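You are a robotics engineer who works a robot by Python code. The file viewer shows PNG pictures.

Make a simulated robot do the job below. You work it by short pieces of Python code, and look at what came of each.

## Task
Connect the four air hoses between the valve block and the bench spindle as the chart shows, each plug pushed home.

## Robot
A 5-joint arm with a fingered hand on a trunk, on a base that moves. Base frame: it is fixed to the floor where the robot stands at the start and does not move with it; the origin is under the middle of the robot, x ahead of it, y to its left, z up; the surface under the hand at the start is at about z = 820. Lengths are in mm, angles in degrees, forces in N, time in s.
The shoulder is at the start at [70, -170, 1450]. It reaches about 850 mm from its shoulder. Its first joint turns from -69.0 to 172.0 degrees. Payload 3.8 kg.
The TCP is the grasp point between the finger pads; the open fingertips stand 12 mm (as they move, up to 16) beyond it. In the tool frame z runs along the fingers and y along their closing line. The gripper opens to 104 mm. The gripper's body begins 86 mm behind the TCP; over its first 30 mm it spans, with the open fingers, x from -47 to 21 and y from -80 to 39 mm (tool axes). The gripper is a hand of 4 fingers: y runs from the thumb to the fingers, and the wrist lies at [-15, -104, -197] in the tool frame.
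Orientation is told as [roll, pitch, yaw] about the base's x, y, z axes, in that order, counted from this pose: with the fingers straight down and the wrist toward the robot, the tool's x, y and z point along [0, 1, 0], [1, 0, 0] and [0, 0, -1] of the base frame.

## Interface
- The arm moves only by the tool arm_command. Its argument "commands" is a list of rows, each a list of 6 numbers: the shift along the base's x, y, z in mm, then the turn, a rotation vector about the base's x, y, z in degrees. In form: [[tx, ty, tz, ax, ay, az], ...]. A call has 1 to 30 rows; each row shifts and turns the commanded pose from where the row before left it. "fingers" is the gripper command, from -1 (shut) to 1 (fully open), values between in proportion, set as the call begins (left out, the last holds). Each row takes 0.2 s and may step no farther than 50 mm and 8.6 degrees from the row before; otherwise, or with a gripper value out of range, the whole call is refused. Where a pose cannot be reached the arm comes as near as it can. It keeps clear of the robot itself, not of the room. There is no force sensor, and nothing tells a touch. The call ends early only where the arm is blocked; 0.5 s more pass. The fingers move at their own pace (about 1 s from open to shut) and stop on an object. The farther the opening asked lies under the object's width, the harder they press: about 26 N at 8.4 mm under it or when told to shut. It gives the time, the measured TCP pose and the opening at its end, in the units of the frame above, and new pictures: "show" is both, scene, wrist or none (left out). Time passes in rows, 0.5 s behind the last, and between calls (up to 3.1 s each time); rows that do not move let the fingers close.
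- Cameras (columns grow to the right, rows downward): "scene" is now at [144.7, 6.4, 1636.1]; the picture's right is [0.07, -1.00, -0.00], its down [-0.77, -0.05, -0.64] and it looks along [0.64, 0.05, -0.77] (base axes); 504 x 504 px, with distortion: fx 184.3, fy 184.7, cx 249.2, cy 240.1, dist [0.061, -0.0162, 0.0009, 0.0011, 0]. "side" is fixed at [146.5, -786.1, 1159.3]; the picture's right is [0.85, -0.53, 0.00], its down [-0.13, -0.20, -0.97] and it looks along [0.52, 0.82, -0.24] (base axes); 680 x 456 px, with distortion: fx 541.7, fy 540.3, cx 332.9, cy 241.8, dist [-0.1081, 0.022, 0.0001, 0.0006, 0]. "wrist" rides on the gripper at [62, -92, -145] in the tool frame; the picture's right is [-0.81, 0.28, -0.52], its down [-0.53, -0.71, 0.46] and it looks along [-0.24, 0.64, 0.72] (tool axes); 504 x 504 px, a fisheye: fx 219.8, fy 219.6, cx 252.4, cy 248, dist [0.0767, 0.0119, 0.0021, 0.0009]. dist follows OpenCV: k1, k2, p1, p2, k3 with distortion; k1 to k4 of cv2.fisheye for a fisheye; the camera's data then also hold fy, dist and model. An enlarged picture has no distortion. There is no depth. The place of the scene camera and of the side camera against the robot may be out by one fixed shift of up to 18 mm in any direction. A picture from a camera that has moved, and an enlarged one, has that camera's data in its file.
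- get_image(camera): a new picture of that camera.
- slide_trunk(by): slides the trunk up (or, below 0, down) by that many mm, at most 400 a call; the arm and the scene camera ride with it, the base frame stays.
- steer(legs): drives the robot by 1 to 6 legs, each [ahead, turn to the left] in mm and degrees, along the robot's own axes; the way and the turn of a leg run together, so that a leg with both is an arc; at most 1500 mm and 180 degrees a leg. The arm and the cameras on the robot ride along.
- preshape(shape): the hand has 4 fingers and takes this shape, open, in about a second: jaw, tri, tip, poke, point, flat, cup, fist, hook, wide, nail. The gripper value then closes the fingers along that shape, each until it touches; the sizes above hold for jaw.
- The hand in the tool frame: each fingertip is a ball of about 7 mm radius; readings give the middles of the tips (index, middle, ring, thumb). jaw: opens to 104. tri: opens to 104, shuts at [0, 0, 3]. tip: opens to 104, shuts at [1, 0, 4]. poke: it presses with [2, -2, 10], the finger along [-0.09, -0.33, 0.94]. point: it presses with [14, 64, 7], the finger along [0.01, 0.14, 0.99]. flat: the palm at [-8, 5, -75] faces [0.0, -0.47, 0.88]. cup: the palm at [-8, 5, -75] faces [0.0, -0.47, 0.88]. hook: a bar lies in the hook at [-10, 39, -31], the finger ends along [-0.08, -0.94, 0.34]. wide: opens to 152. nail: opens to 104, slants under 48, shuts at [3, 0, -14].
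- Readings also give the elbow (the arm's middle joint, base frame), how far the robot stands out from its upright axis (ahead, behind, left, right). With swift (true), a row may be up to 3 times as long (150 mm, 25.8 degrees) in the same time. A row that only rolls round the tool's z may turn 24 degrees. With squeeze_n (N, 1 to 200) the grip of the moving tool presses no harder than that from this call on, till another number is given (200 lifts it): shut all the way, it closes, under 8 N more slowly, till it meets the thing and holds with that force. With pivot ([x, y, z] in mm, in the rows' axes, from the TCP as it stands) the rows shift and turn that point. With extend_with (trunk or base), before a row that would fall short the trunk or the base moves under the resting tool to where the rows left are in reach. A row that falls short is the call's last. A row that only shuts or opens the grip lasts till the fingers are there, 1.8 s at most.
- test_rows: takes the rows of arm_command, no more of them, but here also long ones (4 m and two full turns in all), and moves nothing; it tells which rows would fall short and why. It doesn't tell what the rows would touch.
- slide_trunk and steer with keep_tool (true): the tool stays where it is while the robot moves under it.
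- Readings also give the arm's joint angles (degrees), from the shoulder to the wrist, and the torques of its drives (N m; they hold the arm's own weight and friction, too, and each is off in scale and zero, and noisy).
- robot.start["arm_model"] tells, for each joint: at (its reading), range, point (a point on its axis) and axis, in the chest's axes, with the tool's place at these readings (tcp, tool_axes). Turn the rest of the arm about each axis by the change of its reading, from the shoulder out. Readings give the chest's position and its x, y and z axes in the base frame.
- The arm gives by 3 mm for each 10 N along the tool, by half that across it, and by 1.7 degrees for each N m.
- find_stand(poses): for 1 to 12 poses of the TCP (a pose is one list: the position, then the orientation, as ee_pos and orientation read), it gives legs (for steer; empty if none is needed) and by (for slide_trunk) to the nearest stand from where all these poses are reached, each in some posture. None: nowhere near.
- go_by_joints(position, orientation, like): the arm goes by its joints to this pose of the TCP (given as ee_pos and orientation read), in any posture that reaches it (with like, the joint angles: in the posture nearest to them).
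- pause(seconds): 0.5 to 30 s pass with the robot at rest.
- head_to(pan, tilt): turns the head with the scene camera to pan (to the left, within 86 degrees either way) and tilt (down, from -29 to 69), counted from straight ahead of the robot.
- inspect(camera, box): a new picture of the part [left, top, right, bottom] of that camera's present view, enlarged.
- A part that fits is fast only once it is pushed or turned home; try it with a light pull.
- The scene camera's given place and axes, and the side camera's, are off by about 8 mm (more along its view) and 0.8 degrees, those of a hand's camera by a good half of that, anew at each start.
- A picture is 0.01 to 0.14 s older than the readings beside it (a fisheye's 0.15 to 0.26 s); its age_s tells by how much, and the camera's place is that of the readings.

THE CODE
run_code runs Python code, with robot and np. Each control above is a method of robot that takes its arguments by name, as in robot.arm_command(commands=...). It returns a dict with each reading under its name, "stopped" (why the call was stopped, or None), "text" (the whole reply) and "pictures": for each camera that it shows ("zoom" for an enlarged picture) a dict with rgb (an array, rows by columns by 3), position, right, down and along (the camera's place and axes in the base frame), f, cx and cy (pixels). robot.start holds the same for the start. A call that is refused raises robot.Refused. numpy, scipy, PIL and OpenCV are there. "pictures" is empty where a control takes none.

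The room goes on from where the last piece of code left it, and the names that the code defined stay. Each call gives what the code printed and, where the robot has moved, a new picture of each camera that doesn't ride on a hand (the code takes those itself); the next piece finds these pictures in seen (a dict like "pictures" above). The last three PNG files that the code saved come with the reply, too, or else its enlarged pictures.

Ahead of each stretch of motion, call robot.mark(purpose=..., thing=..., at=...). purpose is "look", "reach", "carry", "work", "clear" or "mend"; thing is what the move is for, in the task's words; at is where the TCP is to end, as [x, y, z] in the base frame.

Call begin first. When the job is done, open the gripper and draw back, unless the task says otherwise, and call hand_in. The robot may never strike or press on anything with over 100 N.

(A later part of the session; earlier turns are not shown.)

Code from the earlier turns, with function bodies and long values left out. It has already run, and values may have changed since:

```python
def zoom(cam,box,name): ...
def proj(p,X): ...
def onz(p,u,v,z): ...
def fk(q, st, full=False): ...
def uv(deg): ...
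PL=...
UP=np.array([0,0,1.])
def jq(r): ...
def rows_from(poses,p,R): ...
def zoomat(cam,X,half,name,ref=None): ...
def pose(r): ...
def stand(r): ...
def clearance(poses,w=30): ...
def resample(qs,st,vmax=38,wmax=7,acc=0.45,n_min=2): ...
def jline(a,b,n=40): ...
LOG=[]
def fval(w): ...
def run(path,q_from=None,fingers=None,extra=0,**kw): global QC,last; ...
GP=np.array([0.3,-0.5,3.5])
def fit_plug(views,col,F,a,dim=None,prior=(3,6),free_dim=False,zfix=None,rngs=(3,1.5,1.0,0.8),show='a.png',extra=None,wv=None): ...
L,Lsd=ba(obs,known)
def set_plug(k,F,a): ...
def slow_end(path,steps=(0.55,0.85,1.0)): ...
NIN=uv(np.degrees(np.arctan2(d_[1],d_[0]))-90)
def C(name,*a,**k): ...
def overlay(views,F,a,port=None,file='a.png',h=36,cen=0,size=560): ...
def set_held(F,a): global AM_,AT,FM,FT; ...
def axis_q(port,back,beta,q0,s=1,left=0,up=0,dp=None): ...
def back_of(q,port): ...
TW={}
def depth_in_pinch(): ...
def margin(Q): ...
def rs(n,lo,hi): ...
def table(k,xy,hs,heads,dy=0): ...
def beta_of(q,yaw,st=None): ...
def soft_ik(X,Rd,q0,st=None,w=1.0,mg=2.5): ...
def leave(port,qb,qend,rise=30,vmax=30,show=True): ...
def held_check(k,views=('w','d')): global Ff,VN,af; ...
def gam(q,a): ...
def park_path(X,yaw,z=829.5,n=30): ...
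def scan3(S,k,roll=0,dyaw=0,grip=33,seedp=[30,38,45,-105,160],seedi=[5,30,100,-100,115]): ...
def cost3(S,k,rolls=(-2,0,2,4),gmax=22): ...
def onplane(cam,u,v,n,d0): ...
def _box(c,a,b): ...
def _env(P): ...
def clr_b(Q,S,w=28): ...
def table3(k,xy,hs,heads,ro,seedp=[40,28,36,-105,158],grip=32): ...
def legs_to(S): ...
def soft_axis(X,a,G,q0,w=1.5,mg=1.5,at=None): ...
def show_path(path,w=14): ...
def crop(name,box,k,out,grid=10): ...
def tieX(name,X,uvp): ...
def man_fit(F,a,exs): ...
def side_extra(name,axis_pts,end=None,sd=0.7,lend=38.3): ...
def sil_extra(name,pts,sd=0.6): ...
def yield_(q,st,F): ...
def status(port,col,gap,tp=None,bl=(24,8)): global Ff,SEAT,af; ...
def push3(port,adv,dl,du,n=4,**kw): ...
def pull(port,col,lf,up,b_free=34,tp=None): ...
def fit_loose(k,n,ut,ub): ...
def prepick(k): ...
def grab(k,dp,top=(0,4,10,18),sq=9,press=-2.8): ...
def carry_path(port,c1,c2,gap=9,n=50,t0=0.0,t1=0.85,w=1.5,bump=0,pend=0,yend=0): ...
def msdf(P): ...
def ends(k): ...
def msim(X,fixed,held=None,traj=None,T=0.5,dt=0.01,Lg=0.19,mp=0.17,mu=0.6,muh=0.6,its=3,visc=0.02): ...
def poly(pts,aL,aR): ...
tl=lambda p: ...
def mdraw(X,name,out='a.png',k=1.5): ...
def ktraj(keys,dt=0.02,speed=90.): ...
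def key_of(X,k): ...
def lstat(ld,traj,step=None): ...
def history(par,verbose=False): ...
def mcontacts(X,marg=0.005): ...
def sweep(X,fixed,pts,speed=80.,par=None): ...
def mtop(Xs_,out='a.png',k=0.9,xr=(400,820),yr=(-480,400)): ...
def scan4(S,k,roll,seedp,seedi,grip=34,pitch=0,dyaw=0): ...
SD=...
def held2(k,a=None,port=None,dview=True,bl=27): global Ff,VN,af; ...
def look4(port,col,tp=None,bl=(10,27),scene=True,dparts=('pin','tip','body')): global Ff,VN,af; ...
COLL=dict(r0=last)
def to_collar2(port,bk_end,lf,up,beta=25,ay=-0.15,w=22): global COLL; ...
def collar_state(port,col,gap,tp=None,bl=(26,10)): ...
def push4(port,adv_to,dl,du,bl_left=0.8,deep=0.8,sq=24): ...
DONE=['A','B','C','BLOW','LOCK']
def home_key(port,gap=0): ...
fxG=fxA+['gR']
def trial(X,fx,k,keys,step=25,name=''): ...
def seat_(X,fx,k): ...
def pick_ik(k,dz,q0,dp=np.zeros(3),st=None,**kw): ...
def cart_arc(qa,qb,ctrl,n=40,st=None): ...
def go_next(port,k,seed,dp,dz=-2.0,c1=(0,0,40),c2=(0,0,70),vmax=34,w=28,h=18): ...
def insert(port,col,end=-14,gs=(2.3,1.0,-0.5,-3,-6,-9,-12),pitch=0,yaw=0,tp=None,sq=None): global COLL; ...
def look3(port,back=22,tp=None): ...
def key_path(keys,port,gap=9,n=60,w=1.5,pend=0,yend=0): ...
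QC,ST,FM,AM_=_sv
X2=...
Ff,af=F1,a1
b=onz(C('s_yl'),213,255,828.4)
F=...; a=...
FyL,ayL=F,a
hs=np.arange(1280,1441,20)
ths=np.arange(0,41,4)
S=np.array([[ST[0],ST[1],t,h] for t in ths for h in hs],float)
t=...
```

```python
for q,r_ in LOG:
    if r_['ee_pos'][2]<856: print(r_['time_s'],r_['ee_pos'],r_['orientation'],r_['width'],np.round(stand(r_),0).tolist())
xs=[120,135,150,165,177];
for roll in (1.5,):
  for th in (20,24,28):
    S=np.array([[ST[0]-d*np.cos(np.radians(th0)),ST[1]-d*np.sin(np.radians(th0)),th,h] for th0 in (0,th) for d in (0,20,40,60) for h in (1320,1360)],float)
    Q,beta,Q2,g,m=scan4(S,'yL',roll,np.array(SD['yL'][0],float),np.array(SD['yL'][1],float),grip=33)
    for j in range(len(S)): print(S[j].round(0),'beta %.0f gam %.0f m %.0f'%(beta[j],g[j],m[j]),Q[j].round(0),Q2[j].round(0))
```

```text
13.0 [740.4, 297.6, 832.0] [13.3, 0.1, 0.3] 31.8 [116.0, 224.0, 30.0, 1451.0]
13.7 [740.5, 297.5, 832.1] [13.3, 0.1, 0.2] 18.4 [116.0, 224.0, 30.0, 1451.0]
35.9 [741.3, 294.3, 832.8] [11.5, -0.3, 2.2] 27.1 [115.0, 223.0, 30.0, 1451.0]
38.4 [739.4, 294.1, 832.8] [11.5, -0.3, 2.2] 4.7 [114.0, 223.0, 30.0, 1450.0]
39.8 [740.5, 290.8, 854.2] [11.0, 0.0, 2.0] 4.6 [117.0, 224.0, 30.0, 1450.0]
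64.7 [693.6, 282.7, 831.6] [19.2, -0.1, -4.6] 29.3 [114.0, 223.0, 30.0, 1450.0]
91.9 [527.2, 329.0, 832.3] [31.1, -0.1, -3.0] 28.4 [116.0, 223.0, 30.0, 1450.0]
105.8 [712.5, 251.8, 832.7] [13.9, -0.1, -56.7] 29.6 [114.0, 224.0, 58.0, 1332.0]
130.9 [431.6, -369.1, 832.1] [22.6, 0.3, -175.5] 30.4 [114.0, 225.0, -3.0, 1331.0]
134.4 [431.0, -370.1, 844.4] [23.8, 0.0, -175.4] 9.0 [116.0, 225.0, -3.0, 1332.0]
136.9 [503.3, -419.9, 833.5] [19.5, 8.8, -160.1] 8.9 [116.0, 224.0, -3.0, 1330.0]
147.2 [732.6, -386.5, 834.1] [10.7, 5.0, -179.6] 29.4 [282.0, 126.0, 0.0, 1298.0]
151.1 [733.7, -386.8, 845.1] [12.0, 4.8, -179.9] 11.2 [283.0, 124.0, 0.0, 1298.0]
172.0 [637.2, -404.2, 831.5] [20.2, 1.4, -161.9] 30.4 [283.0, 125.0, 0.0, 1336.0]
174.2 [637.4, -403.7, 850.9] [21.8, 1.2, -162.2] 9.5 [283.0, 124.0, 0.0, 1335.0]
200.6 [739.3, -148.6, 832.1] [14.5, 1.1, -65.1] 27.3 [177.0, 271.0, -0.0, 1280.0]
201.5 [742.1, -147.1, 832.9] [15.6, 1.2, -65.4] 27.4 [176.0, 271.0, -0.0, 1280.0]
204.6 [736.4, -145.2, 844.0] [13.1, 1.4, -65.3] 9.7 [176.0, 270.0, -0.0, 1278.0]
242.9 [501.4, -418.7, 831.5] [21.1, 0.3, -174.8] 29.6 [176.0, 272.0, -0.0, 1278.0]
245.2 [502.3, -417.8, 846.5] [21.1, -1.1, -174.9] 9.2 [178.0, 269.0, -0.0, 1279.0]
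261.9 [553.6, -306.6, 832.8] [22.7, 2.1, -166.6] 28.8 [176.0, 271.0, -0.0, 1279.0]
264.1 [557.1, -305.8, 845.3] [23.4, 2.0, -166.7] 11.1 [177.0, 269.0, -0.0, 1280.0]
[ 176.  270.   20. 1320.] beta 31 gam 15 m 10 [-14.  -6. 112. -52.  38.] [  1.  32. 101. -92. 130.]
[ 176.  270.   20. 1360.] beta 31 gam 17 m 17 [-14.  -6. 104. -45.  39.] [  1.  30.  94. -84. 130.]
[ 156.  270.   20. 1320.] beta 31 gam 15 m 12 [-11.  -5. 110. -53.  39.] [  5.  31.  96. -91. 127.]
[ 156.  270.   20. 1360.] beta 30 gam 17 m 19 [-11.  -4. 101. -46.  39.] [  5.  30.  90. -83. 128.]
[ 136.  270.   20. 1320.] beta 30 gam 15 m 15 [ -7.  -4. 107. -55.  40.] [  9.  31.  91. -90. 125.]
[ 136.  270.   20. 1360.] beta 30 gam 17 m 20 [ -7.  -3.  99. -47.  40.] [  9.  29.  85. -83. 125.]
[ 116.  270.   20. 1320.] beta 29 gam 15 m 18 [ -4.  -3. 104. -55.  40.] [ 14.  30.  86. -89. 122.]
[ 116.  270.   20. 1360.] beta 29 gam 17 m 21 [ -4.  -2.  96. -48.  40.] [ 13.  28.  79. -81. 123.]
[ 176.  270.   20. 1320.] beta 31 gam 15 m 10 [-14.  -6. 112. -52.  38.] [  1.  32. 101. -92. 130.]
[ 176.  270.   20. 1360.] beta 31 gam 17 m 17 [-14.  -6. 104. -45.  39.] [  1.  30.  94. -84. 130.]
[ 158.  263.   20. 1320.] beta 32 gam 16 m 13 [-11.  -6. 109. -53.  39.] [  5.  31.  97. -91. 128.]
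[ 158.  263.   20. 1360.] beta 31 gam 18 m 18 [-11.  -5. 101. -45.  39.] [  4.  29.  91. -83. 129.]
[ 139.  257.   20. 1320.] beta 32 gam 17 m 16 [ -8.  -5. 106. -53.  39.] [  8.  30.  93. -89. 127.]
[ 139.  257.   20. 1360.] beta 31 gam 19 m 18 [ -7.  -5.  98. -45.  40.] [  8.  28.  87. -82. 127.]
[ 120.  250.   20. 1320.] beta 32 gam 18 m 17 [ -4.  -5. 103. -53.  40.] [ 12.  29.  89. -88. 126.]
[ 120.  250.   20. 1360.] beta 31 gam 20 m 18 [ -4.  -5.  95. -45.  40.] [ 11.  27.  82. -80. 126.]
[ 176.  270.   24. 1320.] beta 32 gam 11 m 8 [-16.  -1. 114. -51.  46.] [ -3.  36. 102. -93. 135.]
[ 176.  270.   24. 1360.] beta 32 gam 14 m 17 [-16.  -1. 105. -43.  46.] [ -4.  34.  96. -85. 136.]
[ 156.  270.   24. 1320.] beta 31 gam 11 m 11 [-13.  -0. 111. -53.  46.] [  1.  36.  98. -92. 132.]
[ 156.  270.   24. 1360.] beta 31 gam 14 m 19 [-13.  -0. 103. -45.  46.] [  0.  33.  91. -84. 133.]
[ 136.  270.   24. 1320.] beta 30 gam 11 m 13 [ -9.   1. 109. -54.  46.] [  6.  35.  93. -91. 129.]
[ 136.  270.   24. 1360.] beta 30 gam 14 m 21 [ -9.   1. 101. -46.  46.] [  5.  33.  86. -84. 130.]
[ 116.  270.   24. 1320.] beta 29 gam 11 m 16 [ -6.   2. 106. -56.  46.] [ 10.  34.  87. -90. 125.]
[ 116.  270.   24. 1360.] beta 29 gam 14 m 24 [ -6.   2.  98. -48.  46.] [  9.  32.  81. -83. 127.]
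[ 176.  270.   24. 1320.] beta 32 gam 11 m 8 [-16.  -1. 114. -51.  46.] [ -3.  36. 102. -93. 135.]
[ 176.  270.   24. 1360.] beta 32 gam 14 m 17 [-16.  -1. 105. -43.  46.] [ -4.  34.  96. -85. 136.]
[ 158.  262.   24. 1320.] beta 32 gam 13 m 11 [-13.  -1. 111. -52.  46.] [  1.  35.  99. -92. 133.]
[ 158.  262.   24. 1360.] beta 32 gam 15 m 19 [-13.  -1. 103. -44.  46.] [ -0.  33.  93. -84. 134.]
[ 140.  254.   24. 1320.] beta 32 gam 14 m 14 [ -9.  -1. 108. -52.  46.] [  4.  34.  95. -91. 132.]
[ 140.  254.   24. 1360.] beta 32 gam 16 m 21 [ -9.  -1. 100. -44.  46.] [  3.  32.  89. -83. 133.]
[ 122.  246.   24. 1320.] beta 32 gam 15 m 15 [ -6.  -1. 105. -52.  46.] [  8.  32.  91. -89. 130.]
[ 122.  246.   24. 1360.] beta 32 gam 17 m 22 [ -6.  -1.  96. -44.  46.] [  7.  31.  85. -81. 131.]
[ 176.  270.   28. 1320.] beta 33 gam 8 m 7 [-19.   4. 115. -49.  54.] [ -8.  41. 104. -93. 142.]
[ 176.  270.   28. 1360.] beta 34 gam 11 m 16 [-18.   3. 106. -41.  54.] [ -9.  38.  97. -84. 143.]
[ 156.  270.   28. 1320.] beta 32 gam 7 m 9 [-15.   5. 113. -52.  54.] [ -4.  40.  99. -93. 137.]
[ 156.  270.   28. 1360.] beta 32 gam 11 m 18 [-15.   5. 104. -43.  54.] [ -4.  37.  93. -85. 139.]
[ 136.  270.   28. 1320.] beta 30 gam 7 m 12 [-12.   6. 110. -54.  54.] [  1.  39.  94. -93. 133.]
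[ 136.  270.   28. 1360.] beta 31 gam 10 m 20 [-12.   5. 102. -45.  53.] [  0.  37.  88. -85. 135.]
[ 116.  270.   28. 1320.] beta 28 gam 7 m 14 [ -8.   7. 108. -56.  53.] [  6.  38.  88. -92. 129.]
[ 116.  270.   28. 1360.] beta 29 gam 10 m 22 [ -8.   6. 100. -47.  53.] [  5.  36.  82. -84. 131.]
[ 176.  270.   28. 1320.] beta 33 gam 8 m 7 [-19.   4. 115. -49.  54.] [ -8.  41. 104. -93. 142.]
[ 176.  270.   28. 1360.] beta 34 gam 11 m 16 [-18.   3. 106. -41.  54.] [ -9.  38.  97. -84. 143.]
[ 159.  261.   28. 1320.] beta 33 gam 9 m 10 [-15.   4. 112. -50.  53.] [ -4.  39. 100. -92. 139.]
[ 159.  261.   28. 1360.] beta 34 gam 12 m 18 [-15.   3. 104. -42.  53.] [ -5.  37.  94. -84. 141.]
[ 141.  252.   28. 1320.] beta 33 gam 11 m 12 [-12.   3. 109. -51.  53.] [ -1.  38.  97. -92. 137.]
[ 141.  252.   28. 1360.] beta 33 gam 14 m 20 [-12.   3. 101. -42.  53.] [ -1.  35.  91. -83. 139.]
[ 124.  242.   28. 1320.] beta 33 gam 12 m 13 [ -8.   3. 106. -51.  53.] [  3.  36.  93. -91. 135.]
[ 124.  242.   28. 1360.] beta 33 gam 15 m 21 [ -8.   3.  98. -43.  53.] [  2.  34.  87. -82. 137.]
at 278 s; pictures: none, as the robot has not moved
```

```python
print(TW)
_pl=PL['yL']
for dy in (-6,-9):
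    PL['yL']=(np.array(_pl[0])-33*uv(_pl[1])+33*uv(_pl[1]+dy),_pl[1]+dy)
    hs=np.arange(1300,1401,20);ths=np.arange(12,33,4)
    S=np.array([[ST[0],ST[1],t,h] for t in ths for h in hs],float)
    for roll in (0,3):
        Q,beta,Q2,g,m=scan4(S,'yL',roll,np.array(SD['yL'][0],float),np.array(SD['yL'][1],float),grip=33)
        print('dy',dy,'roll',roll,'   h:',hs.tolist())
        for i,t in enumerate(ths):
            print('%3d'%t,' | '.join('%4.0f %3.0f %3.0f'%(beta[j],g[j],m[j]) for j in range(i*len(hs),(i+1)*len(hs))),Q[i*len(hs)+2].round(0),Q2[i*len(hs)+2].round(0))
PL['yL']=_pl
```

```text
{'gL': (0, 0), 'gR': (-0.5, 0), 'bR': (0, 5), 'rR': (0, 1.5), 'yR': (0, 2.2)}
dy -6 roll 0    h: [1300, 1320, 1340, 1360, 1380, 1400]
 12   37  23   6 |   36  24   7 |   36  24   8 |   36  25   9 |   35  26  10 |   35  26  11 [-14. -15. 104. -41.  31.] [  5.  23.  96. -81. 126.]
 16   38  20   9 |   38  21  12 |   37  22  12 |   37  23  13 |   37  24  14 |   37  25  14 [-16. -11. 105. -40.  38.] [  1.  28.  98. -81. 132.]
 20   39  18   7 |   39  19  11 |   39  20  16 |   39  22  17 |   39  23  18 |   39  24  18 [-17.  -6. 106. -37.  46.] [ -4.  32. 100. -80. 139.]
 24   42  16   7 |   42  18  11 |   42  20  15 |   42  21  19 |   42  23  22 |   42  24  22 [-20.  -1. 107. -34.  55.] [-10.  37. 102. -78. 149.]
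 28   47  17   6 |   47  20   8 |   47  22   8 |   47  25   7 |   47  27   7 |   47  29   8 [-23.   4. 106. -26.  66.] [-18.  43. 104. -73. 164.]
 32   80 nan   0 |   70 nan   0 |   65 nan   0 |   63 nan   0 |   61 nan   0 |   59 nan   0 [-26.  10.  95.   1.  84.] [-32.  51. 104. -55. 172.]
dy -6 roll 3    h: [1300, 1320, 1340, 1360, 1380, 1400]
 12   37  23   7 |   36  24   8 |   35  24   9 |   35  25   9 |   35  25  10 |   34  26  11 [-13. -14. 104. -45.  33.] [  6.  23.  96. -82. 125.]
 16   37  20   8 |   37  21  12 |   36  22  13 |   36  22  13 |   36  23  14 |   35  24  14 [-14. -10. 106. -45.  40.] [  2.  28.  98. -82. 131.]
 20   38  17   7 |   38  18  11 |   37  19  15 |   37  20  18 |   37  22  18 |   37  23  18 [-16.  -6. 107. -43.  47.] [ -3.  32. 100. -82. 137.]
 24   39  14   5 |   39  16   9 |   39  17  14 |   39  19  18 |   39  20  22 |   39  22  22 [-18.  -1. 108. -40.  55.] [ -8.  37. 101. -81. 145.]
 28   43  13   5 |   43  15   9 |   43  17  14 |   43  20  15 |   43  22  14 |   43  24  14 [-21.   4. 108. -35.  65.] [-15.  42. 103. -78. 157.]
 32   57 nan   0 |   55 nan   0 |   54 nan   0 |   54 nan   0 |   53 nan   0 |   52 nan   0 [-26.  10. 104. -18.  79.] [-28.  50. 104. -65. 172.]
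dy -9 roll 0    h: [1300, 1320, 1340, 1360, 1380, 1400]
 12   40  25   6 |   39  25   7 |   39  26   8 |   39  27   9 |   38  27  10 |   38  28  11 [-15. -15. 103. -37.  35.] [  4.  24.  97. -78. 129.]
 16   41  22   9 |   41  23  12 |   41  24  12 |   41  25  13 |   40  26  14 |   40  27  14 [-17. -11. 104. -35.  42.] [ -1.  28.  99. -77. 136.]
 20   44  21   8 |   43  22  12 |   43  24  17 |   43  25  17 |   43  26  18 |   43  28  18 [-19.  -6. 105. -32.  51.] [ -6.  33. 101. -76. 145.]
 24   48  21   8 |   48  23  11 |   48  25  14 |   48  27  14 |   48  29  14 |   48  31  14 [-21.  -1. 105. -26.  60.] [-14.  39. 103. -71. 158.]
 28   58 nan   0 |   57 nan   0 |   57 nan   0 |   57 nan   0 |   56 nan   0 |   56 nan   0 [-24.   4. 101. -13.  73.] [-24.  46. 103. -59. 172.]
 32  nan  -3   4 |  nan  -2   8 |  nan  -0  12 |  nan   1  16 |  nan   3  20 |   87 nan   0 [-17.   7.  65.  46. 100.] [  -5.   40.   95. -101.  133.]
dy -9 roll 3    h: [1300, 1320, 1340, 1360, 1380, 1400]
 12   39  24   7 |   39  25   8 |   38  26   8 |   38  26   9 |   38  27  10 |   37  28  11 [-14. -15. 104. -42.  37.] [  4.  24.  97. -79. 129.]
 16   40  22   9 |   40  23  12 |   40  24  13 |   39  25  13 |   39  25  14 |   39  26  14 [-16. -10. 105. -40.  44.] [ -0.  28.  99. -78. 135.]
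 20   42  20   7 |   42  21  11 |   42  22  16 |   41  23  18 |   41  25  18 |   41  26  18 [-18.  -6. 106. -38.  51.] [ -5.  33. 101. -78. 143.]
 24   45  18   7 |   45  20  11 |   45  22  15 |   45  24  18 |   45  26  18 |   45  27  18 [-20.  -1. 107. -33.  60.] [-12.  38. 102. -75. 153.]
 28   52  23   1 |   52 nan   0 |   52 nan   0 |   52 nan   0 |   51 nan   0 |   51  35   0 [-23.   4. 105. -23.  72.] [-21.  44. 104. -67. 172.]
 32  nan  -3   4 |  nan  -2   8 |  nan  -0  12 |  nan   1  16 |  nan   3  20 |   77 nan   0 [-22.   8.  77.  31.  99.] [  -5.   40.   95. -101.  133.]
at 278 s; pictures: none, as the robot has not moved
```

```python
_pl=PL['yL']
for dy in (4,6):
    PL['yL']=(np.array(_pl[0])-33*uv(_pl[1])+33*uv(_pl[1]+dy),_pl[1]+dy)
    hs=np.arange(1300,1401,20);ths=np.arange(12,33,4)
    S=np.array([[ST[0],ST[1],t,h] for t in ths for h in hs],float)
    for roll in (1.5,):
        Q,beta,Q2,g,m=scan4(S,'yL',roll,np.array(SD['yL'][0],float),np.array(SD['yL'][1],float),grip=33)
        print('dy',dy,'roll',roll,'   h:',hs.tolist())
        for i,t in enumerate(ths):
            print('%3d'%t,' | '.join('%4.0f %3.0f %3.0f'%(beta[j],g[j],m[j]) for j in range(i*len(hs),(i+1)*len(hs))),Q[i*len(hs)+2].round(0),Q2[i*len(hs)+2].round(0))
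PL['yL']=_pl
```

```text
dy 4 roll 1.5    h: [1300, 1320, 1340, 1360, 1380, 1400]
 12   28  20   7 |   28  20   8 |   27  21   9 |   27  21   9 |   26  22  10 |   26  23  11 [-10. -14. 105. -53.  21.] [ 10.  23.  93. -89. 117.]
 16   28  16   8 |   27  17  12 |   27  17  13 |   27  18  13 |   26  19  14 |   26  20  14 [-11. -10. 107. -53.  27.] [  7.  27.  94. -90. 121.]
 20   28  12   6 |   27  13  10 |   27  14  14 |   27  15  17 |   27  16  18 |   27  17  18 [-13.  -6. 108. -52.  33.] [  3.  31.  96. -92. 126.]
 24   28   8   4 |   28   9   8 |   27  10  12 |   27  12  16 |   27  13  20 |   27  14  22 [-15.  -1. 110. -52.  40.] [ -1.  34.  97. -93. 130.]
 28   28   4   3 |   28   5   7 |   28   7  11 |   28   8  15 |   28  10  19 |   29  11  24 [-17.   3. 111. -51.  47.] [ -5.  38.  98. -94. 136.]
 32   28  -1   1 |   29   1   5 |   29   3   9 |   30   5  14 |   30   7  18 |   30   9  23 [-20.   8. 113. -49.  56.] [-10.  42.  99. -95. 142.]
dy 6 roll 1.5    h: [1300, 1320, 1340, 1360, 1380, 1400]
 12   27  19   7 |   26  20   8 |   26  20   9 |   25  21   9 |   25  22  10 |   24  22  11 [ -9. -14. 105. -54.  19.] [ 11.  22.  92. -90. 116.]
 16   26  16   8 |   26  16  12 |   25  17  13 |   25  18  13 |   25  18  14 |   24  19  14 [-11. -10. 107. -54.  24.] [  8.  26.  94. -92. 120.]
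 20   26  11   6 |   26  12  10 |   25  13  14 |   25  14  17 |   25  15  18 |   25  16  18 [-12.  -6. 108. -54.  31.] [  5.  30.  95. -93. 124.]
 24   26   7   4 |   25   8   8 |   25   9  12 |   25  11  16 |   25  12  20 |   25  13  22 [-14.  -2. 110. -54.  37.] [  1.  34.  96. -95. 128.]
 28   25   3   3 |   26   4   6 |   26   5  10 |   26   7  14 |   26   8  19 |   26  10  23 [-16.   3. 112. -53.  44.] [ -3.  38.  97. -96. 133.]
 32   26  -2   1 |   26  -0   5 |   27   2   9 |   27   3  13 |   27   5  18 |   28   7  22 [-19.   8. 113. -52.  52.] [ -8.  41.  98. -97. 138.]
at 278 s; pictures: none, as the robot has not moved
```

```python
ST2=np.array([ST[0],ST[1],24.0,1340.]);TW['yL']=(5,1.5)
qpick=pick_ik('yL',0,np.array([-14,-2,106,-50,37.]),st=ST2);print(qpick,beta_of(qpick,PL['yL'][1]+5,ST2))
qmid=pick_ik('yL',112,qpick,st=ST2);print(qmid,margin(qmid))
def go_q(port,qend,c1,c2,vmax=38,w=28):
    b=back_of(QC,port);q0=axis_q(port,b[0]-3,COLL['at'],QC,left=b[1],up=b[2]+1);p,R=fk(q0,ST);v=-R[:,2]+0.5*UP;v/=np.linalg.norm(v);X=p+R@GP
    X1=X+24*v;qa=soft_ik(X1,R,q0);p1,R1=fk(qend,ST)
    d=jline(q0,qa,6)[:-1]+cart_arc(qa,qend,[X1+c1,p1+R1@GP+c2])
    path=np.r_[[q0,q0],resample(d,ST,vmax=vmax,wmax=7.5)];ps=[fk(q,ST) for q in path]
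    print(len(path),[(p+R@GP).round(0).tolist() for p,R in ps],clearance(ps[2:],w));print(path[2::2].round(0).tolist())
    t=robot.test_rows(commands=rows_from(ps,*fk(QC,ST))[:30])['text'].split('\n')[0];print(t);return path,t.startswith('every') and len(path)<=30
path,ok=go_q('FREE',qmid,(-45,15,45),(15,-110,25))
for q in path[2::2]:
    print({k:v[0] for k,v in clearance([fk(q,ST)],28).items()},[x.round(0).tolist() for x in fk(q,ST,True)[2][2:4]])
for th in (0,8,16,24):
    s=np.array([ST[0],ST[1],th,1340.]);print(th,fk(qmid,s)[0].round(0),clearance([fk(qmid,s)],28))
```

```text
[-14.1  -1.5 110.1 -52.9  38.6] 26.43804869108524
[-10.2  -1.9 129.8 -76.2  38.6] [ 55.8  21.1  14.2  38.8 133.4]
16 [[734.0, -176.0, 870.0], [734.0, -176.0, 870.0], [731.0, -177.0, 881.0], [721.0, -174.0, 899.0], [707.0, -160.0, 908.0], [695.0, -142.0, 913.0], [685.0, -120.0, 915.0], [674.0, -95.0, 915.0], [664.0, -67.0, 914.0], [655.0, -36.0, 911.0], [645.0, -2.0, 906.0], [636.0, 34.0, 901.0], [628.0, 70.0, 894.0], [621.0, 106.0, 887.0], [616.0, 134.0, 882.0], [614.0, 145.0, 879.0]] {'spin': (29.3, 0, 0), 'table': (49.6, 0, 1), 'plugB': (53.5, 12, 1), 'plugC': (50.9, 10, 1), 'plugBLOW': (19.0, 0, 1), 'plugLOCK': (20.7, 0, 0), 'plugFREE': (11.5, 0, 1)}
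[[21.0, 30.0, 86.0, -93.0, 106.0], [15.0, 32.0, 99.0, -96.0, 100.0], [8.0, 32.0, 111.0, -94.0, 91.0], [2.0, 29.0, 120.0, -91.0, 80.0], [-3.0, 22.0, 127.0, -87.0, 67.0], [-7.0, 12.0, 130.0, -81.0, 53.0], [-10.0, 0.0, 130.0, -77.0, 41.0]]
every row is in reach
{'spin': 29.3, 'table': 49.6, 'plugBLOW': 19.0, 'plugLOCK': 20.7, 'plugFREE': 11.5} [[379.0, -68.0, 1015.0], [656.0, -93.0, 1078.0]]
{'spin': 57.2, 'plugBLOW': 45.2, 'plugLOCK': 33.0, 'plugFREE': 26.5} [[349.0, -80.0, 1009.0], [620.0, -72.0, 1097.0]]
{'plugLOCK': 41.6, 'plugFREE': 47.9} [[315.0, -78.0, 998.0], [579.0, -41.0, 1099.0]]
{'plugLOCK': 53.2} [[287.0, -63.0, 983.0], [543.0, -9.0, 1096.0]]
{} [[260.0, -28.0, 964.0], [511.0, 26.0, 1087.0]]
{'plugC': 50.9} [[234.0, 33.0, 945.0], [488.0, 63.0, 1072.0]]
{'table': 53.9, 'plugB': 53.5} [[217.0, 99.0, 939.0], [477.0, 99.0, 1057.0]]
0 [615. 145. 943.] {}
8 [628. 208. 943.] {}
16 [632. 271. 943.] {}
24 [628. 334. 943.] {}
at 278 s; pictures: scene, side
```

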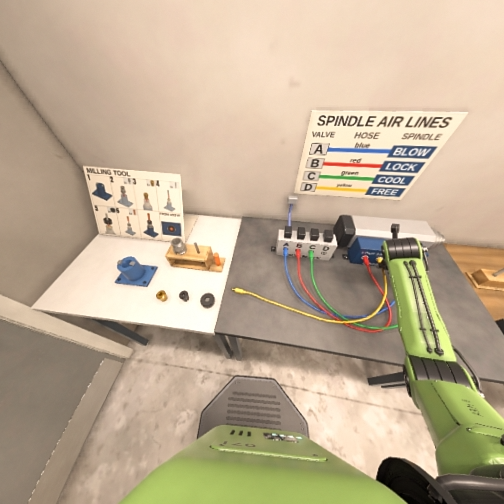

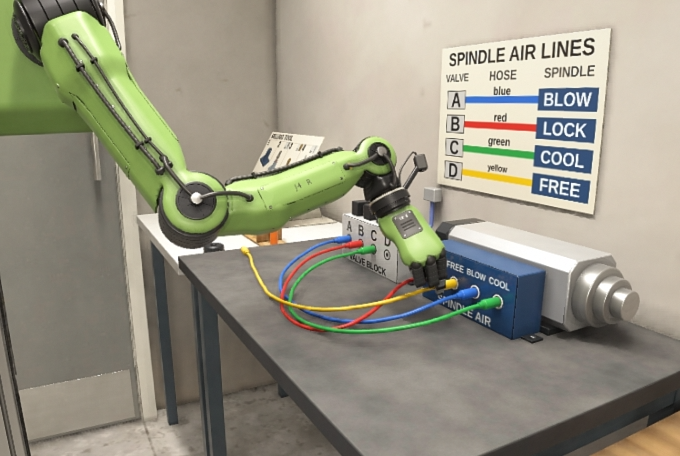

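```python
robot.mark(purpose='reach',thing='left plug of the yellow hose',at=fk(qpick,ST2)[0].round(0).tolist())
r=run(path,fingers=fval(28))
if r['stopped'] is None:
    r=robot.slide_trunk(by=60);last=r;print(r['stopped'],stand(r),r['ee_pos'])
    r=robot.steer(legs=[[0,24.3]]);last=r;ST=stand(r);print(r['stopped'],ST,r['ee_pos'],r['orientation'],jq(r)-QC,r['robot x, y, heading'])
```

```text
t 281.3 stopped None ee [613.1, 141.4, 879.7] [26.7, 1.3, -30.5] w 29.6 meas-cmd [-0.9 -1.7 -2.3] [-0.28, -0.06, 0.0] dq [-0.4  0.4 -0.2  0.5 -0. ] chest [177.4, 270.0, 1279.6]
  tips [-0.1, 21.6, 3.5] [-0.1, -21.7, 3.4] torq [4.9 0.2 4.1 0.9 0.1]
{"joints allow a turn about the tool's z of": [0.0, 0.0]}
None [ 177.7  269.9   -0.4 1335.8] [613.3, 139.8, 939.6]
None [ 177.6  269.8   24.1 1335.8] [627.6, 331.7, 939.1] [26.7, 1.4, -6.2] [-0.2  0.4  0.4 -0.3 -0. ] [177.0, 270.6, 24.0]
at 284 s; pictures: scene, side
```

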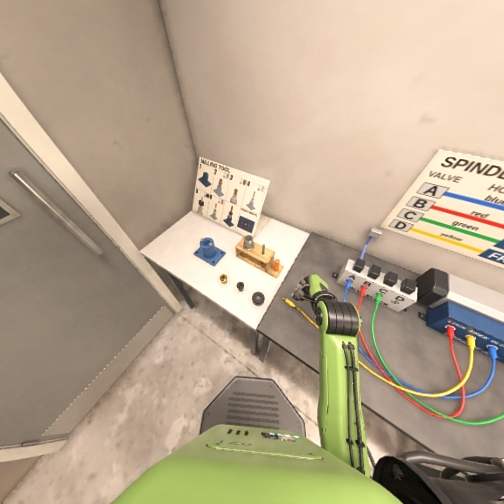

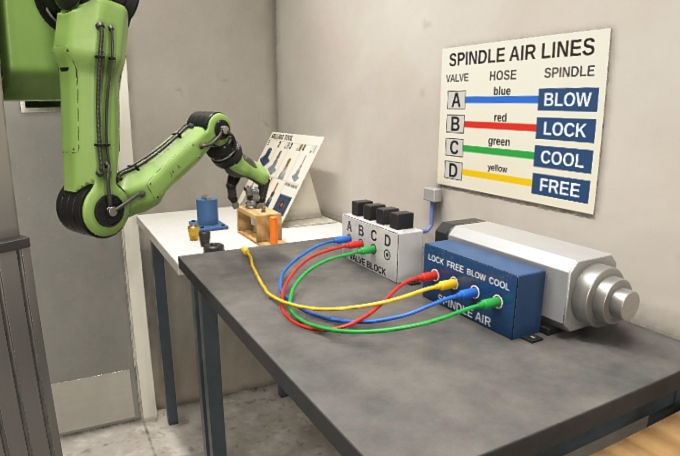

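```python
pm,Rm=pose(last);print('meas-fk(meas q)',pm-fk(jq(last),ST)[0],'meas-cmd',pm-fk(QC,ST)[0],last['chest position'],last['trunk travel left (down, up)'])
zoomat('wrist',[FyL-6*ayL],70,'w90');zoomat('scene',[FyL-6*ayL],70,'s_90')
F1,a1,d=fit_plug({'w90':dict(body_len=27)},'y',FyL,ayL,prior=(5,8),zfix=828.4,rngs=(5,3,1.5,1,0.8),show=None)
F2,a2,d=fit_plug({'s_90':dict(body_len=27)},'y',FyL,ayL,prior=(5,8),zfix=828.4,rngs=(5,3,1.5,1,0.8),show=None)
overlay(['w90','s_90'],F1,a1,None,cen=-10)
```

```text
meas-fk(meas q) [-0.5 -0.2 -0.8] meas-cmd [-1.  -2.8  0.3] [177.6, 269.8, 1335.8] [-788.0, 152.0]
w90 3.01 times;  661.1 [[268.4, 218.4]]
s_90 3.66 times;  674.3 [[251.9, 260.5]]
fit F [629.34, 354.31, 828.4] yaw 78.4 pitch -0.0 sd [0.06, 0.08, 0.05, 0.23, 0.11] {'w90': (47, 0.28)} 
fit F [631.3, 355.44, 828.4] yaw 78.2 pitch -0.0 sd [0.2, 0.32, 0.05, 0.86, 0.11] {'s_90': (24, 0.06)}
at 284 s; pictures: w90.png, s_90.png, a.png
```

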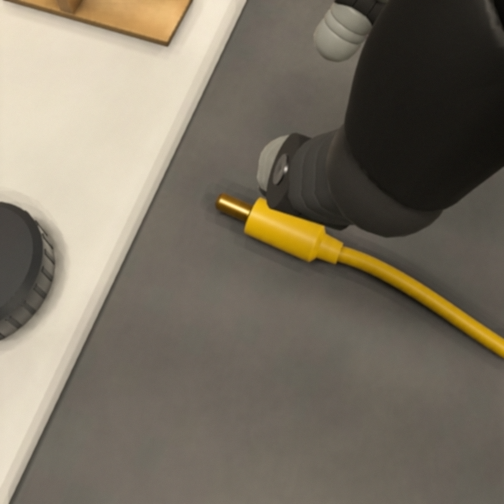

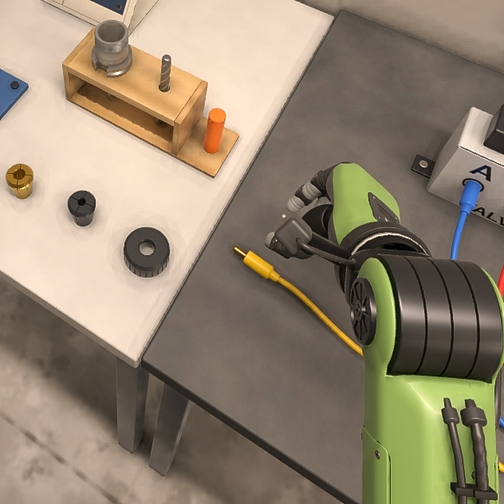

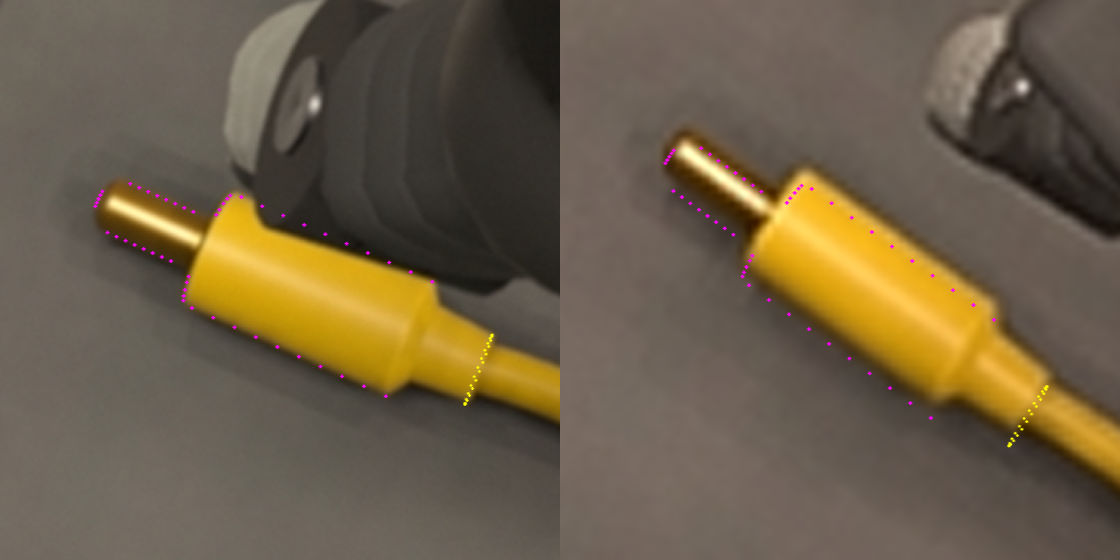

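```python
ST[3]=1337.5;set_plug('yL',F1,a1);TW['yL']=(5,1.5);dpL=np.array([-1.0,-2.5,-0.5])
d=[QC];q=QC
for z in np.linspace(100,-2.0,30): q=pick_ik('yL',z,q,dpL);d.append(q)
path=slow_end(resample(d,ST,vmax=30,wmax=7.5),(0.7,1.0));ps=[fk(q,ST) for q in path]
print([(p+R@GP).round(0).tolist() for p,R in ps],clearance(ps,28),path[-1],beta_of(path[-1],PL['yL'][1]+5))
t=robot.test_rows(commands=rows_from(ps,*fk(QC,ST)))['text'].split('\n')[0];print(t)
if t.startswith('every'):
    robot.mark(purpose='reach',thing='left plug of the yellow hose',at=ps[-1][0].round(0).tolist())
    r=run(path); Fp,ap=prepick('yL')
```

```text
[[627.0, 339.0, 930.0], [627.0, 340.0, 910.0], [627.0, 340.0, 883.0], [627.0, 340.0, 856.0], [627.0, 340.0, 835.0], [627.0, 340.0, 829.0], [627.0, 340.0, 827.0]] {'table': (-1.3, 6, 1)} [-14.4  -2.  110.1 -52.2  39.1] 27.42971567761046
every row is in reach
t 286.2 stopped None ee [628.2, 335.0, 832.6] [27.4, 1.0, -6.7] w 28.7 meas-cmd [ 1.  -2.9  3.1] [-0.09, -0.49, -0.05] dq [-0.1  0.4  0.8 -0.2  0.1] chest [175.9, 269.0, 1336.2]
  tips [0.2, 19.0, 4.3] [-0.1, -21.7, 3.4] torq [1.6 0.7 2.2 0.1 0.1]
{"joints allow a turn about the tool's z of": [0.0, 0.0]}
fit F [630.55, 354.5, 828.39] yaw 79.2 pitch -0.1 sd [0.04, 0.05, 0.05, 0.19, 0.11] {'w90': (49, 0.35)} 
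tips (behind front, left of axis, z) [[16.1, -20.1, 828.5], [19.7, 20.4, 829.9]]
at 286 s; pictures: scene, side, a.png
```

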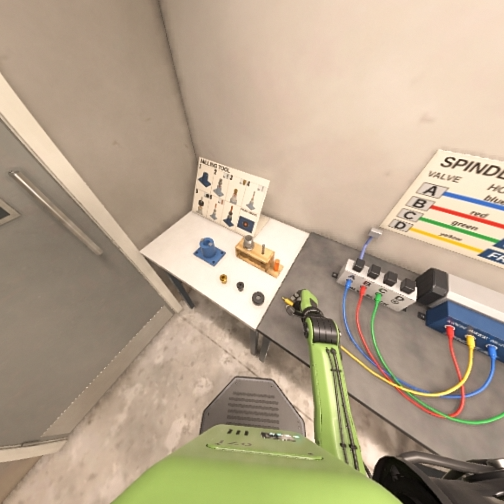

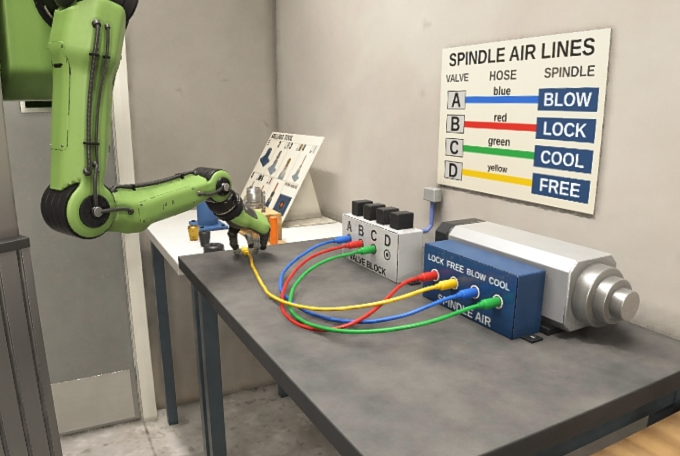

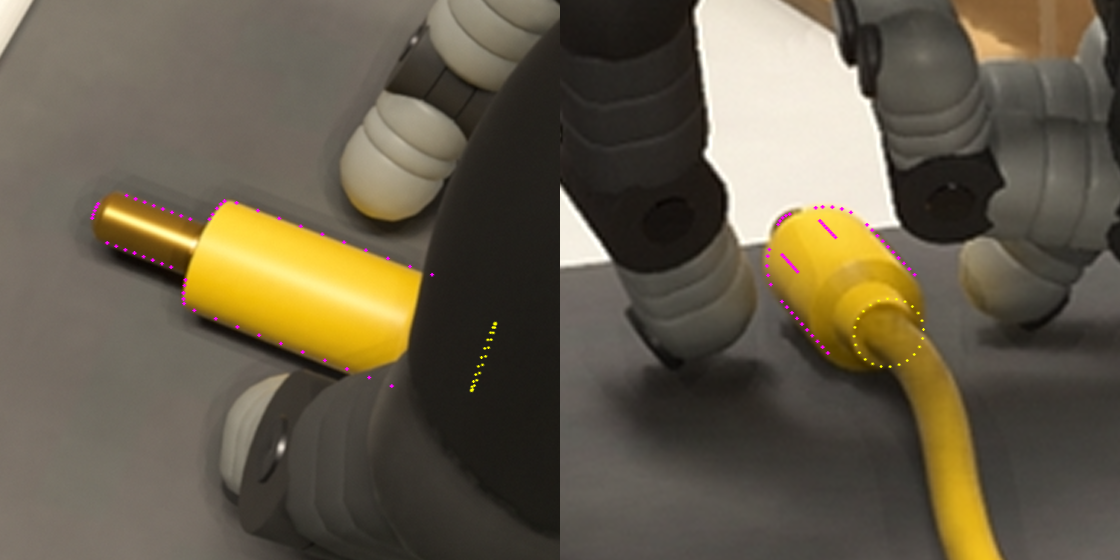

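```python
robot.mark(purpose='carry',thing='left plug of the yellow hose',at=(L['D']-43*NIN).round(0).tolist())
r=grab('yL',dpL,top=(0,4,10,17),sq=11,press=-2.4)
PL['yL']=(PL['yL'][0],PL['yL'][1]+4);held_check('yL'); depth_in_pinch()
```

```text
t 288.4 stopped None ee [626.8, 335.6, 847.2] [27.2, 1.4, -6.7] w 17.1 meas-cmd [-0.4 -2.3 -1.3] [-0.32, -0.06, -0.05] dq [-0.1  0.3  0.4 -0.4  0. ] chest [177.1, 269.6, 1335.7]
  tips [1.0, 13.8, 3.6] [1.1, -13.4, 2.3] torq [4.8 0.1 4.8 0.9 0.1]
{"joints allow a turn about the tool's z of": [0.0, 0.0]}
fit F [630.6, 355.2, 843.63] yaw 79.9 pitch 0.9 sd [0.17, 0.08, 0.28, 0.32, 0.48] {'w91': (51, 0.27), 'd_91': (15, 0.23)} 
tool [16.1  1.6 12.2] [0.896, 0.058, 0.441]
grip 17.7 behind the front; axis beyond the tips by 1.7; tips 27.2 apart
at 288 s; pictures: scene, side, a.png
```

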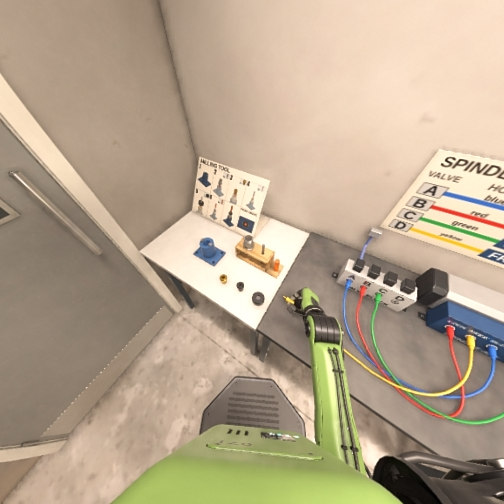

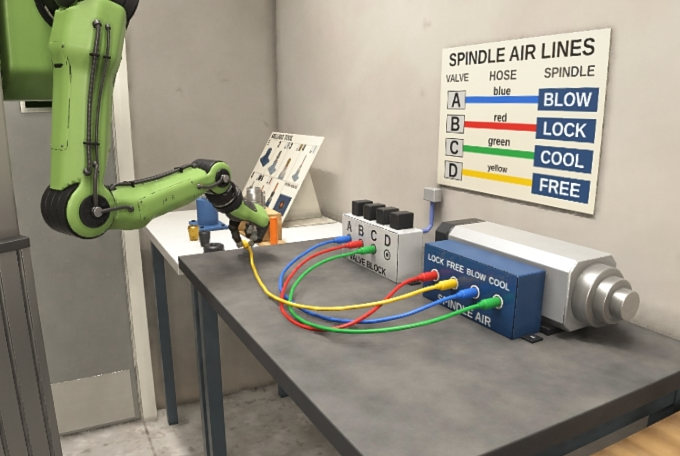

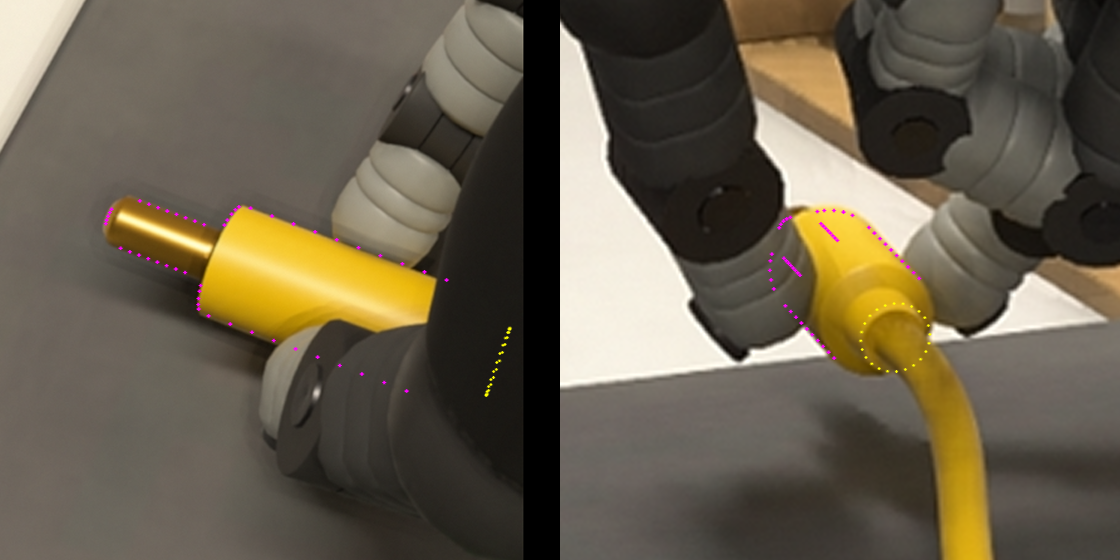

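```python
r=robot.pause(seconds=0.5);last=r;print(r['width'],r['fingertips'],r['ee_pos'])
held_check('yL'); depth_in_pinch()
```

```text
16.7 [[1.0, 13.8, 3.6], [-7.7, -2.3, -58.0], [-25.5, -5.9, -65.1], [0.4, -13.1, 2.4]] [626.9, 335.8, 847.2]
fit F [630.92, 355.48, 843.6] yaw 79.3 pitch 0.1 sd [0.17, 0.08, 0.28, 0.27, 0.41] {'w92': (51, 0.26), 'd_92': (16, 0.31)} 
tool [16.2  1.8 12.3] [0.889, 0.072, 0.452]
grip 18.1 behind the front; axis beyond the tips by 1.3; tips 26.9 apart
at 289 s; pictures: scene, side, a.png
```

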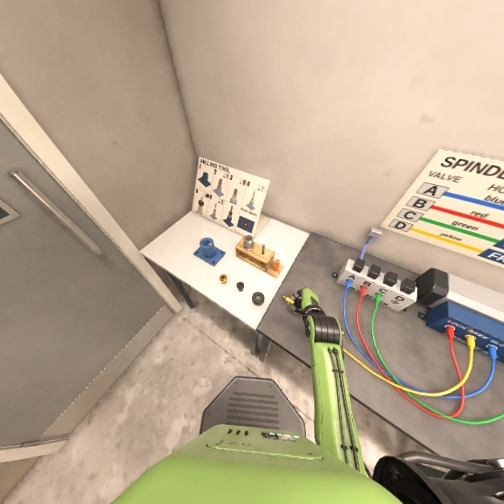

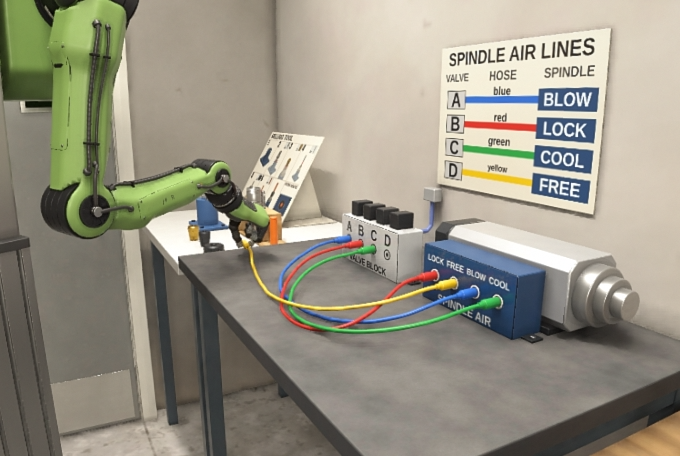

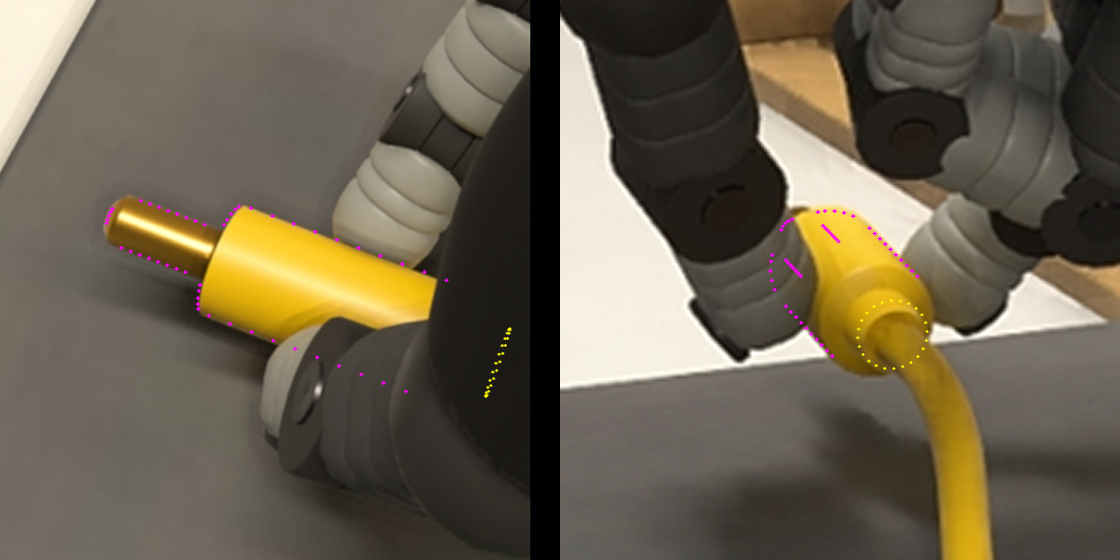

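```python
set_held(Ff,af)
keysL=[(635,329,859,72,3),(667,276,889,43,8),(696,180,904,13,9),(714,95,903,-2,8),(733,38,887,-5,3)]
d=key_path(keysL,'D',gap=9,n=80);path=slow_end(resample(d,ST,vmax=22,wmax=5.5),(0.7,1.0));ok=show_path(path)
X3=trial(X2,fxG+['yR'],'yL',[(627,337,846,79,1)]+keysL+[(744,22,870.6,-4.6,0)],step=25);mtop([X2,X3])
```

```text
[629. 336. 846.] yaw 78 pitch 1 roll 2 [-14.  -2. 114. -57.  41.] {'table': 20.6} tip 131
[632. 332. 854.] yaw 75 pitch 2 roll 4 [-14.  -1. 116. -59.  46.] {'table': 27.2} tip 128
[637. 327. 862.] yaw 70 pitch 4 roll 7 [-13.   0. 117. -62.  52.] {} tip 124
[642. 320. 869.] yaw 66 pitch 5 roll 9 [-13.   2. 118. -64.  58.] {} tip 122
[647. 313. 875.] yaw 61 pitch 6 roll 11 [-12.   3. 119. -67.  64.] {} tip 121
[652. 304. 879.] yaw 56 pitch 7 roll 14 [-12.   5. 119. -69.  70.] {} tip 122
[657. 295. 883.] yaw 52 pitch 7 roll 16 [-12.   7. 120. -70.  76.] {} tip 124
[663. 285. 887.] yaw 47 pitch 8 roll 17 [-12.   8. 120. -72.  83.] {} tip 130
[668. 273. 890.] yaw 42 pitch 8 roll 19 [-12.  10. 121. -73.  89.] {} tip 122
[673. 261. 893.] yaw 37 pitch 8 roll 21 [-12.  12. 121. -75.  95.] {} tip 109
[678. 247. 895.] yaw 32 pitch 9 roll 22 [-12.  14. 122. -76. 101.] {} tip 95
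[683. 232. 898.] yaw 27 pitch 9 roll 23 [-12.  17. 122. -77. 107.] {} tip 80
[688. 216. 900.] yaw 22 pitch 9 roll 24 [-13.  19. 122. -78. 113.] {} tip 65
[692. 198. 903.] yaw 17 pitch 9 roll 25 [-13.  22. 123. -79. 119.] {'plugA': 29.4} tip 50
[696. 178. 904.] yaw 13 pitch 9 roll 25 [-14.  24. 123. -80. 126.] {'plugA': 29.0} tip 40
[701. 157. 905.] yaw 8 pitch 9 roll 25 [-14.  27. 122. -82. 131.] {} tip 39
[705. 136. 905.] yaw 4 pitch 9 roll 24 [-15.  30. 122. -83. 136.] {'plugB': 26.1} tip 40
[710. 115. 904.] yaw 0 pitch 9 roll 23 [-15.  32. 121. -84. 140.] {} tip 37
[714.  94. 903.] yaw -2 pitch 8 roll 21 [-14.  34. 119. -86. 142.] {'plugC': 22.6} tip 40
[719.  73. 900.] yaw -4 pitch 7 roll 18 [-13.  36. 117. -88. 142.] {'plugC': 22.2} tip 29
[726.  53. 895.] yaw -5 pitch 5 roll 15 [-12.  37. 114. -90. 140.] {'plugC': 21.5} tip 26
[734.  36. 886.] yaw -5 pitch 3 roll 13 [-10.  37. 110. -90. 137.] {'plugC': 19.4} tip 20
[741.  26. 875.] yaw -5 pitch 1 roll 11 [ -8.  37. 105. -90. 135.] {'plugC': 22.2} tip 12
[744.  23. 872.] yaw -5 pitch 0 roll 11 [ -7.  37. 104. -89. 134.] {'plugC': 23.8} tip 10
[744.  22. 871.] yaw -5 pitch 0 roll 11 [ -7.  36. 104. -89. 133.] {'plugC': 24.6} tip 9
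25 every row is in reach
 yL min x 467 min z 823
   [630. 336. 832.] yaw   74 F ax/left/up [-0.14, 0.05, -0.31] M nose-up 8 yaw -8
   [629. 335. 851.] yaw   77 F ax/left/up [0.31, 0.05, -0.36] M nose-up 19 yaw -13
   [642. 319. 868.] yaw   65 F ax/left/up [0.27, 0.1, -0.37] M nose-up 21 yaw -12
   [656. 298. 881.] yaw   53 F ax/left/up [0.22, 0.14, -0.37] M nose-up 22 yaw -11
   [670. 269. 891.] yaw   40 F ax/left/up [0.17, 0.17, -0.37] M nose-up 22 yaw -10
   [683. 229. 900.] yaw   26 F ax/left/up [0.13, 0.21, -0.37] M nose-up 23 yaw -10
   [695. 183. 904.] yaw   14 F ax/left/up [0.11, 0.25, -0.35] M nose-up 22 yaw -12
   [704. 140. 904.] yaw    4 F ax/left/up [0.11, 0.3, -0.34] M nose-up 21 yaw -17
   [713.  99. 903.] yaw   -2 F ax/left/up [0.08, 0.31, -0.33] M nose-up 20 yaw -20
   [723.  62. 897.] yaw   -4 F ax/left/up [0.08, 0.34, -0.33] M nose-up 20 yaw -26
   [735.  34. 884.] yaw   -5 F ax/left/up [0.08, 0.34, -0.34] M nose-up 21 yaw -30
   [744.  22. 871.] yaw   -5 F ax/left/up [0.09, 0.33, -0.36] M nose-up 22 yaw -30
   [744.  22. 871.] yaw   -5 F ax/left/up [0.09, 0.33, -0.36] M nose-up 22 yaw -30
at 289 s; pictures: scene, side, a.png
```

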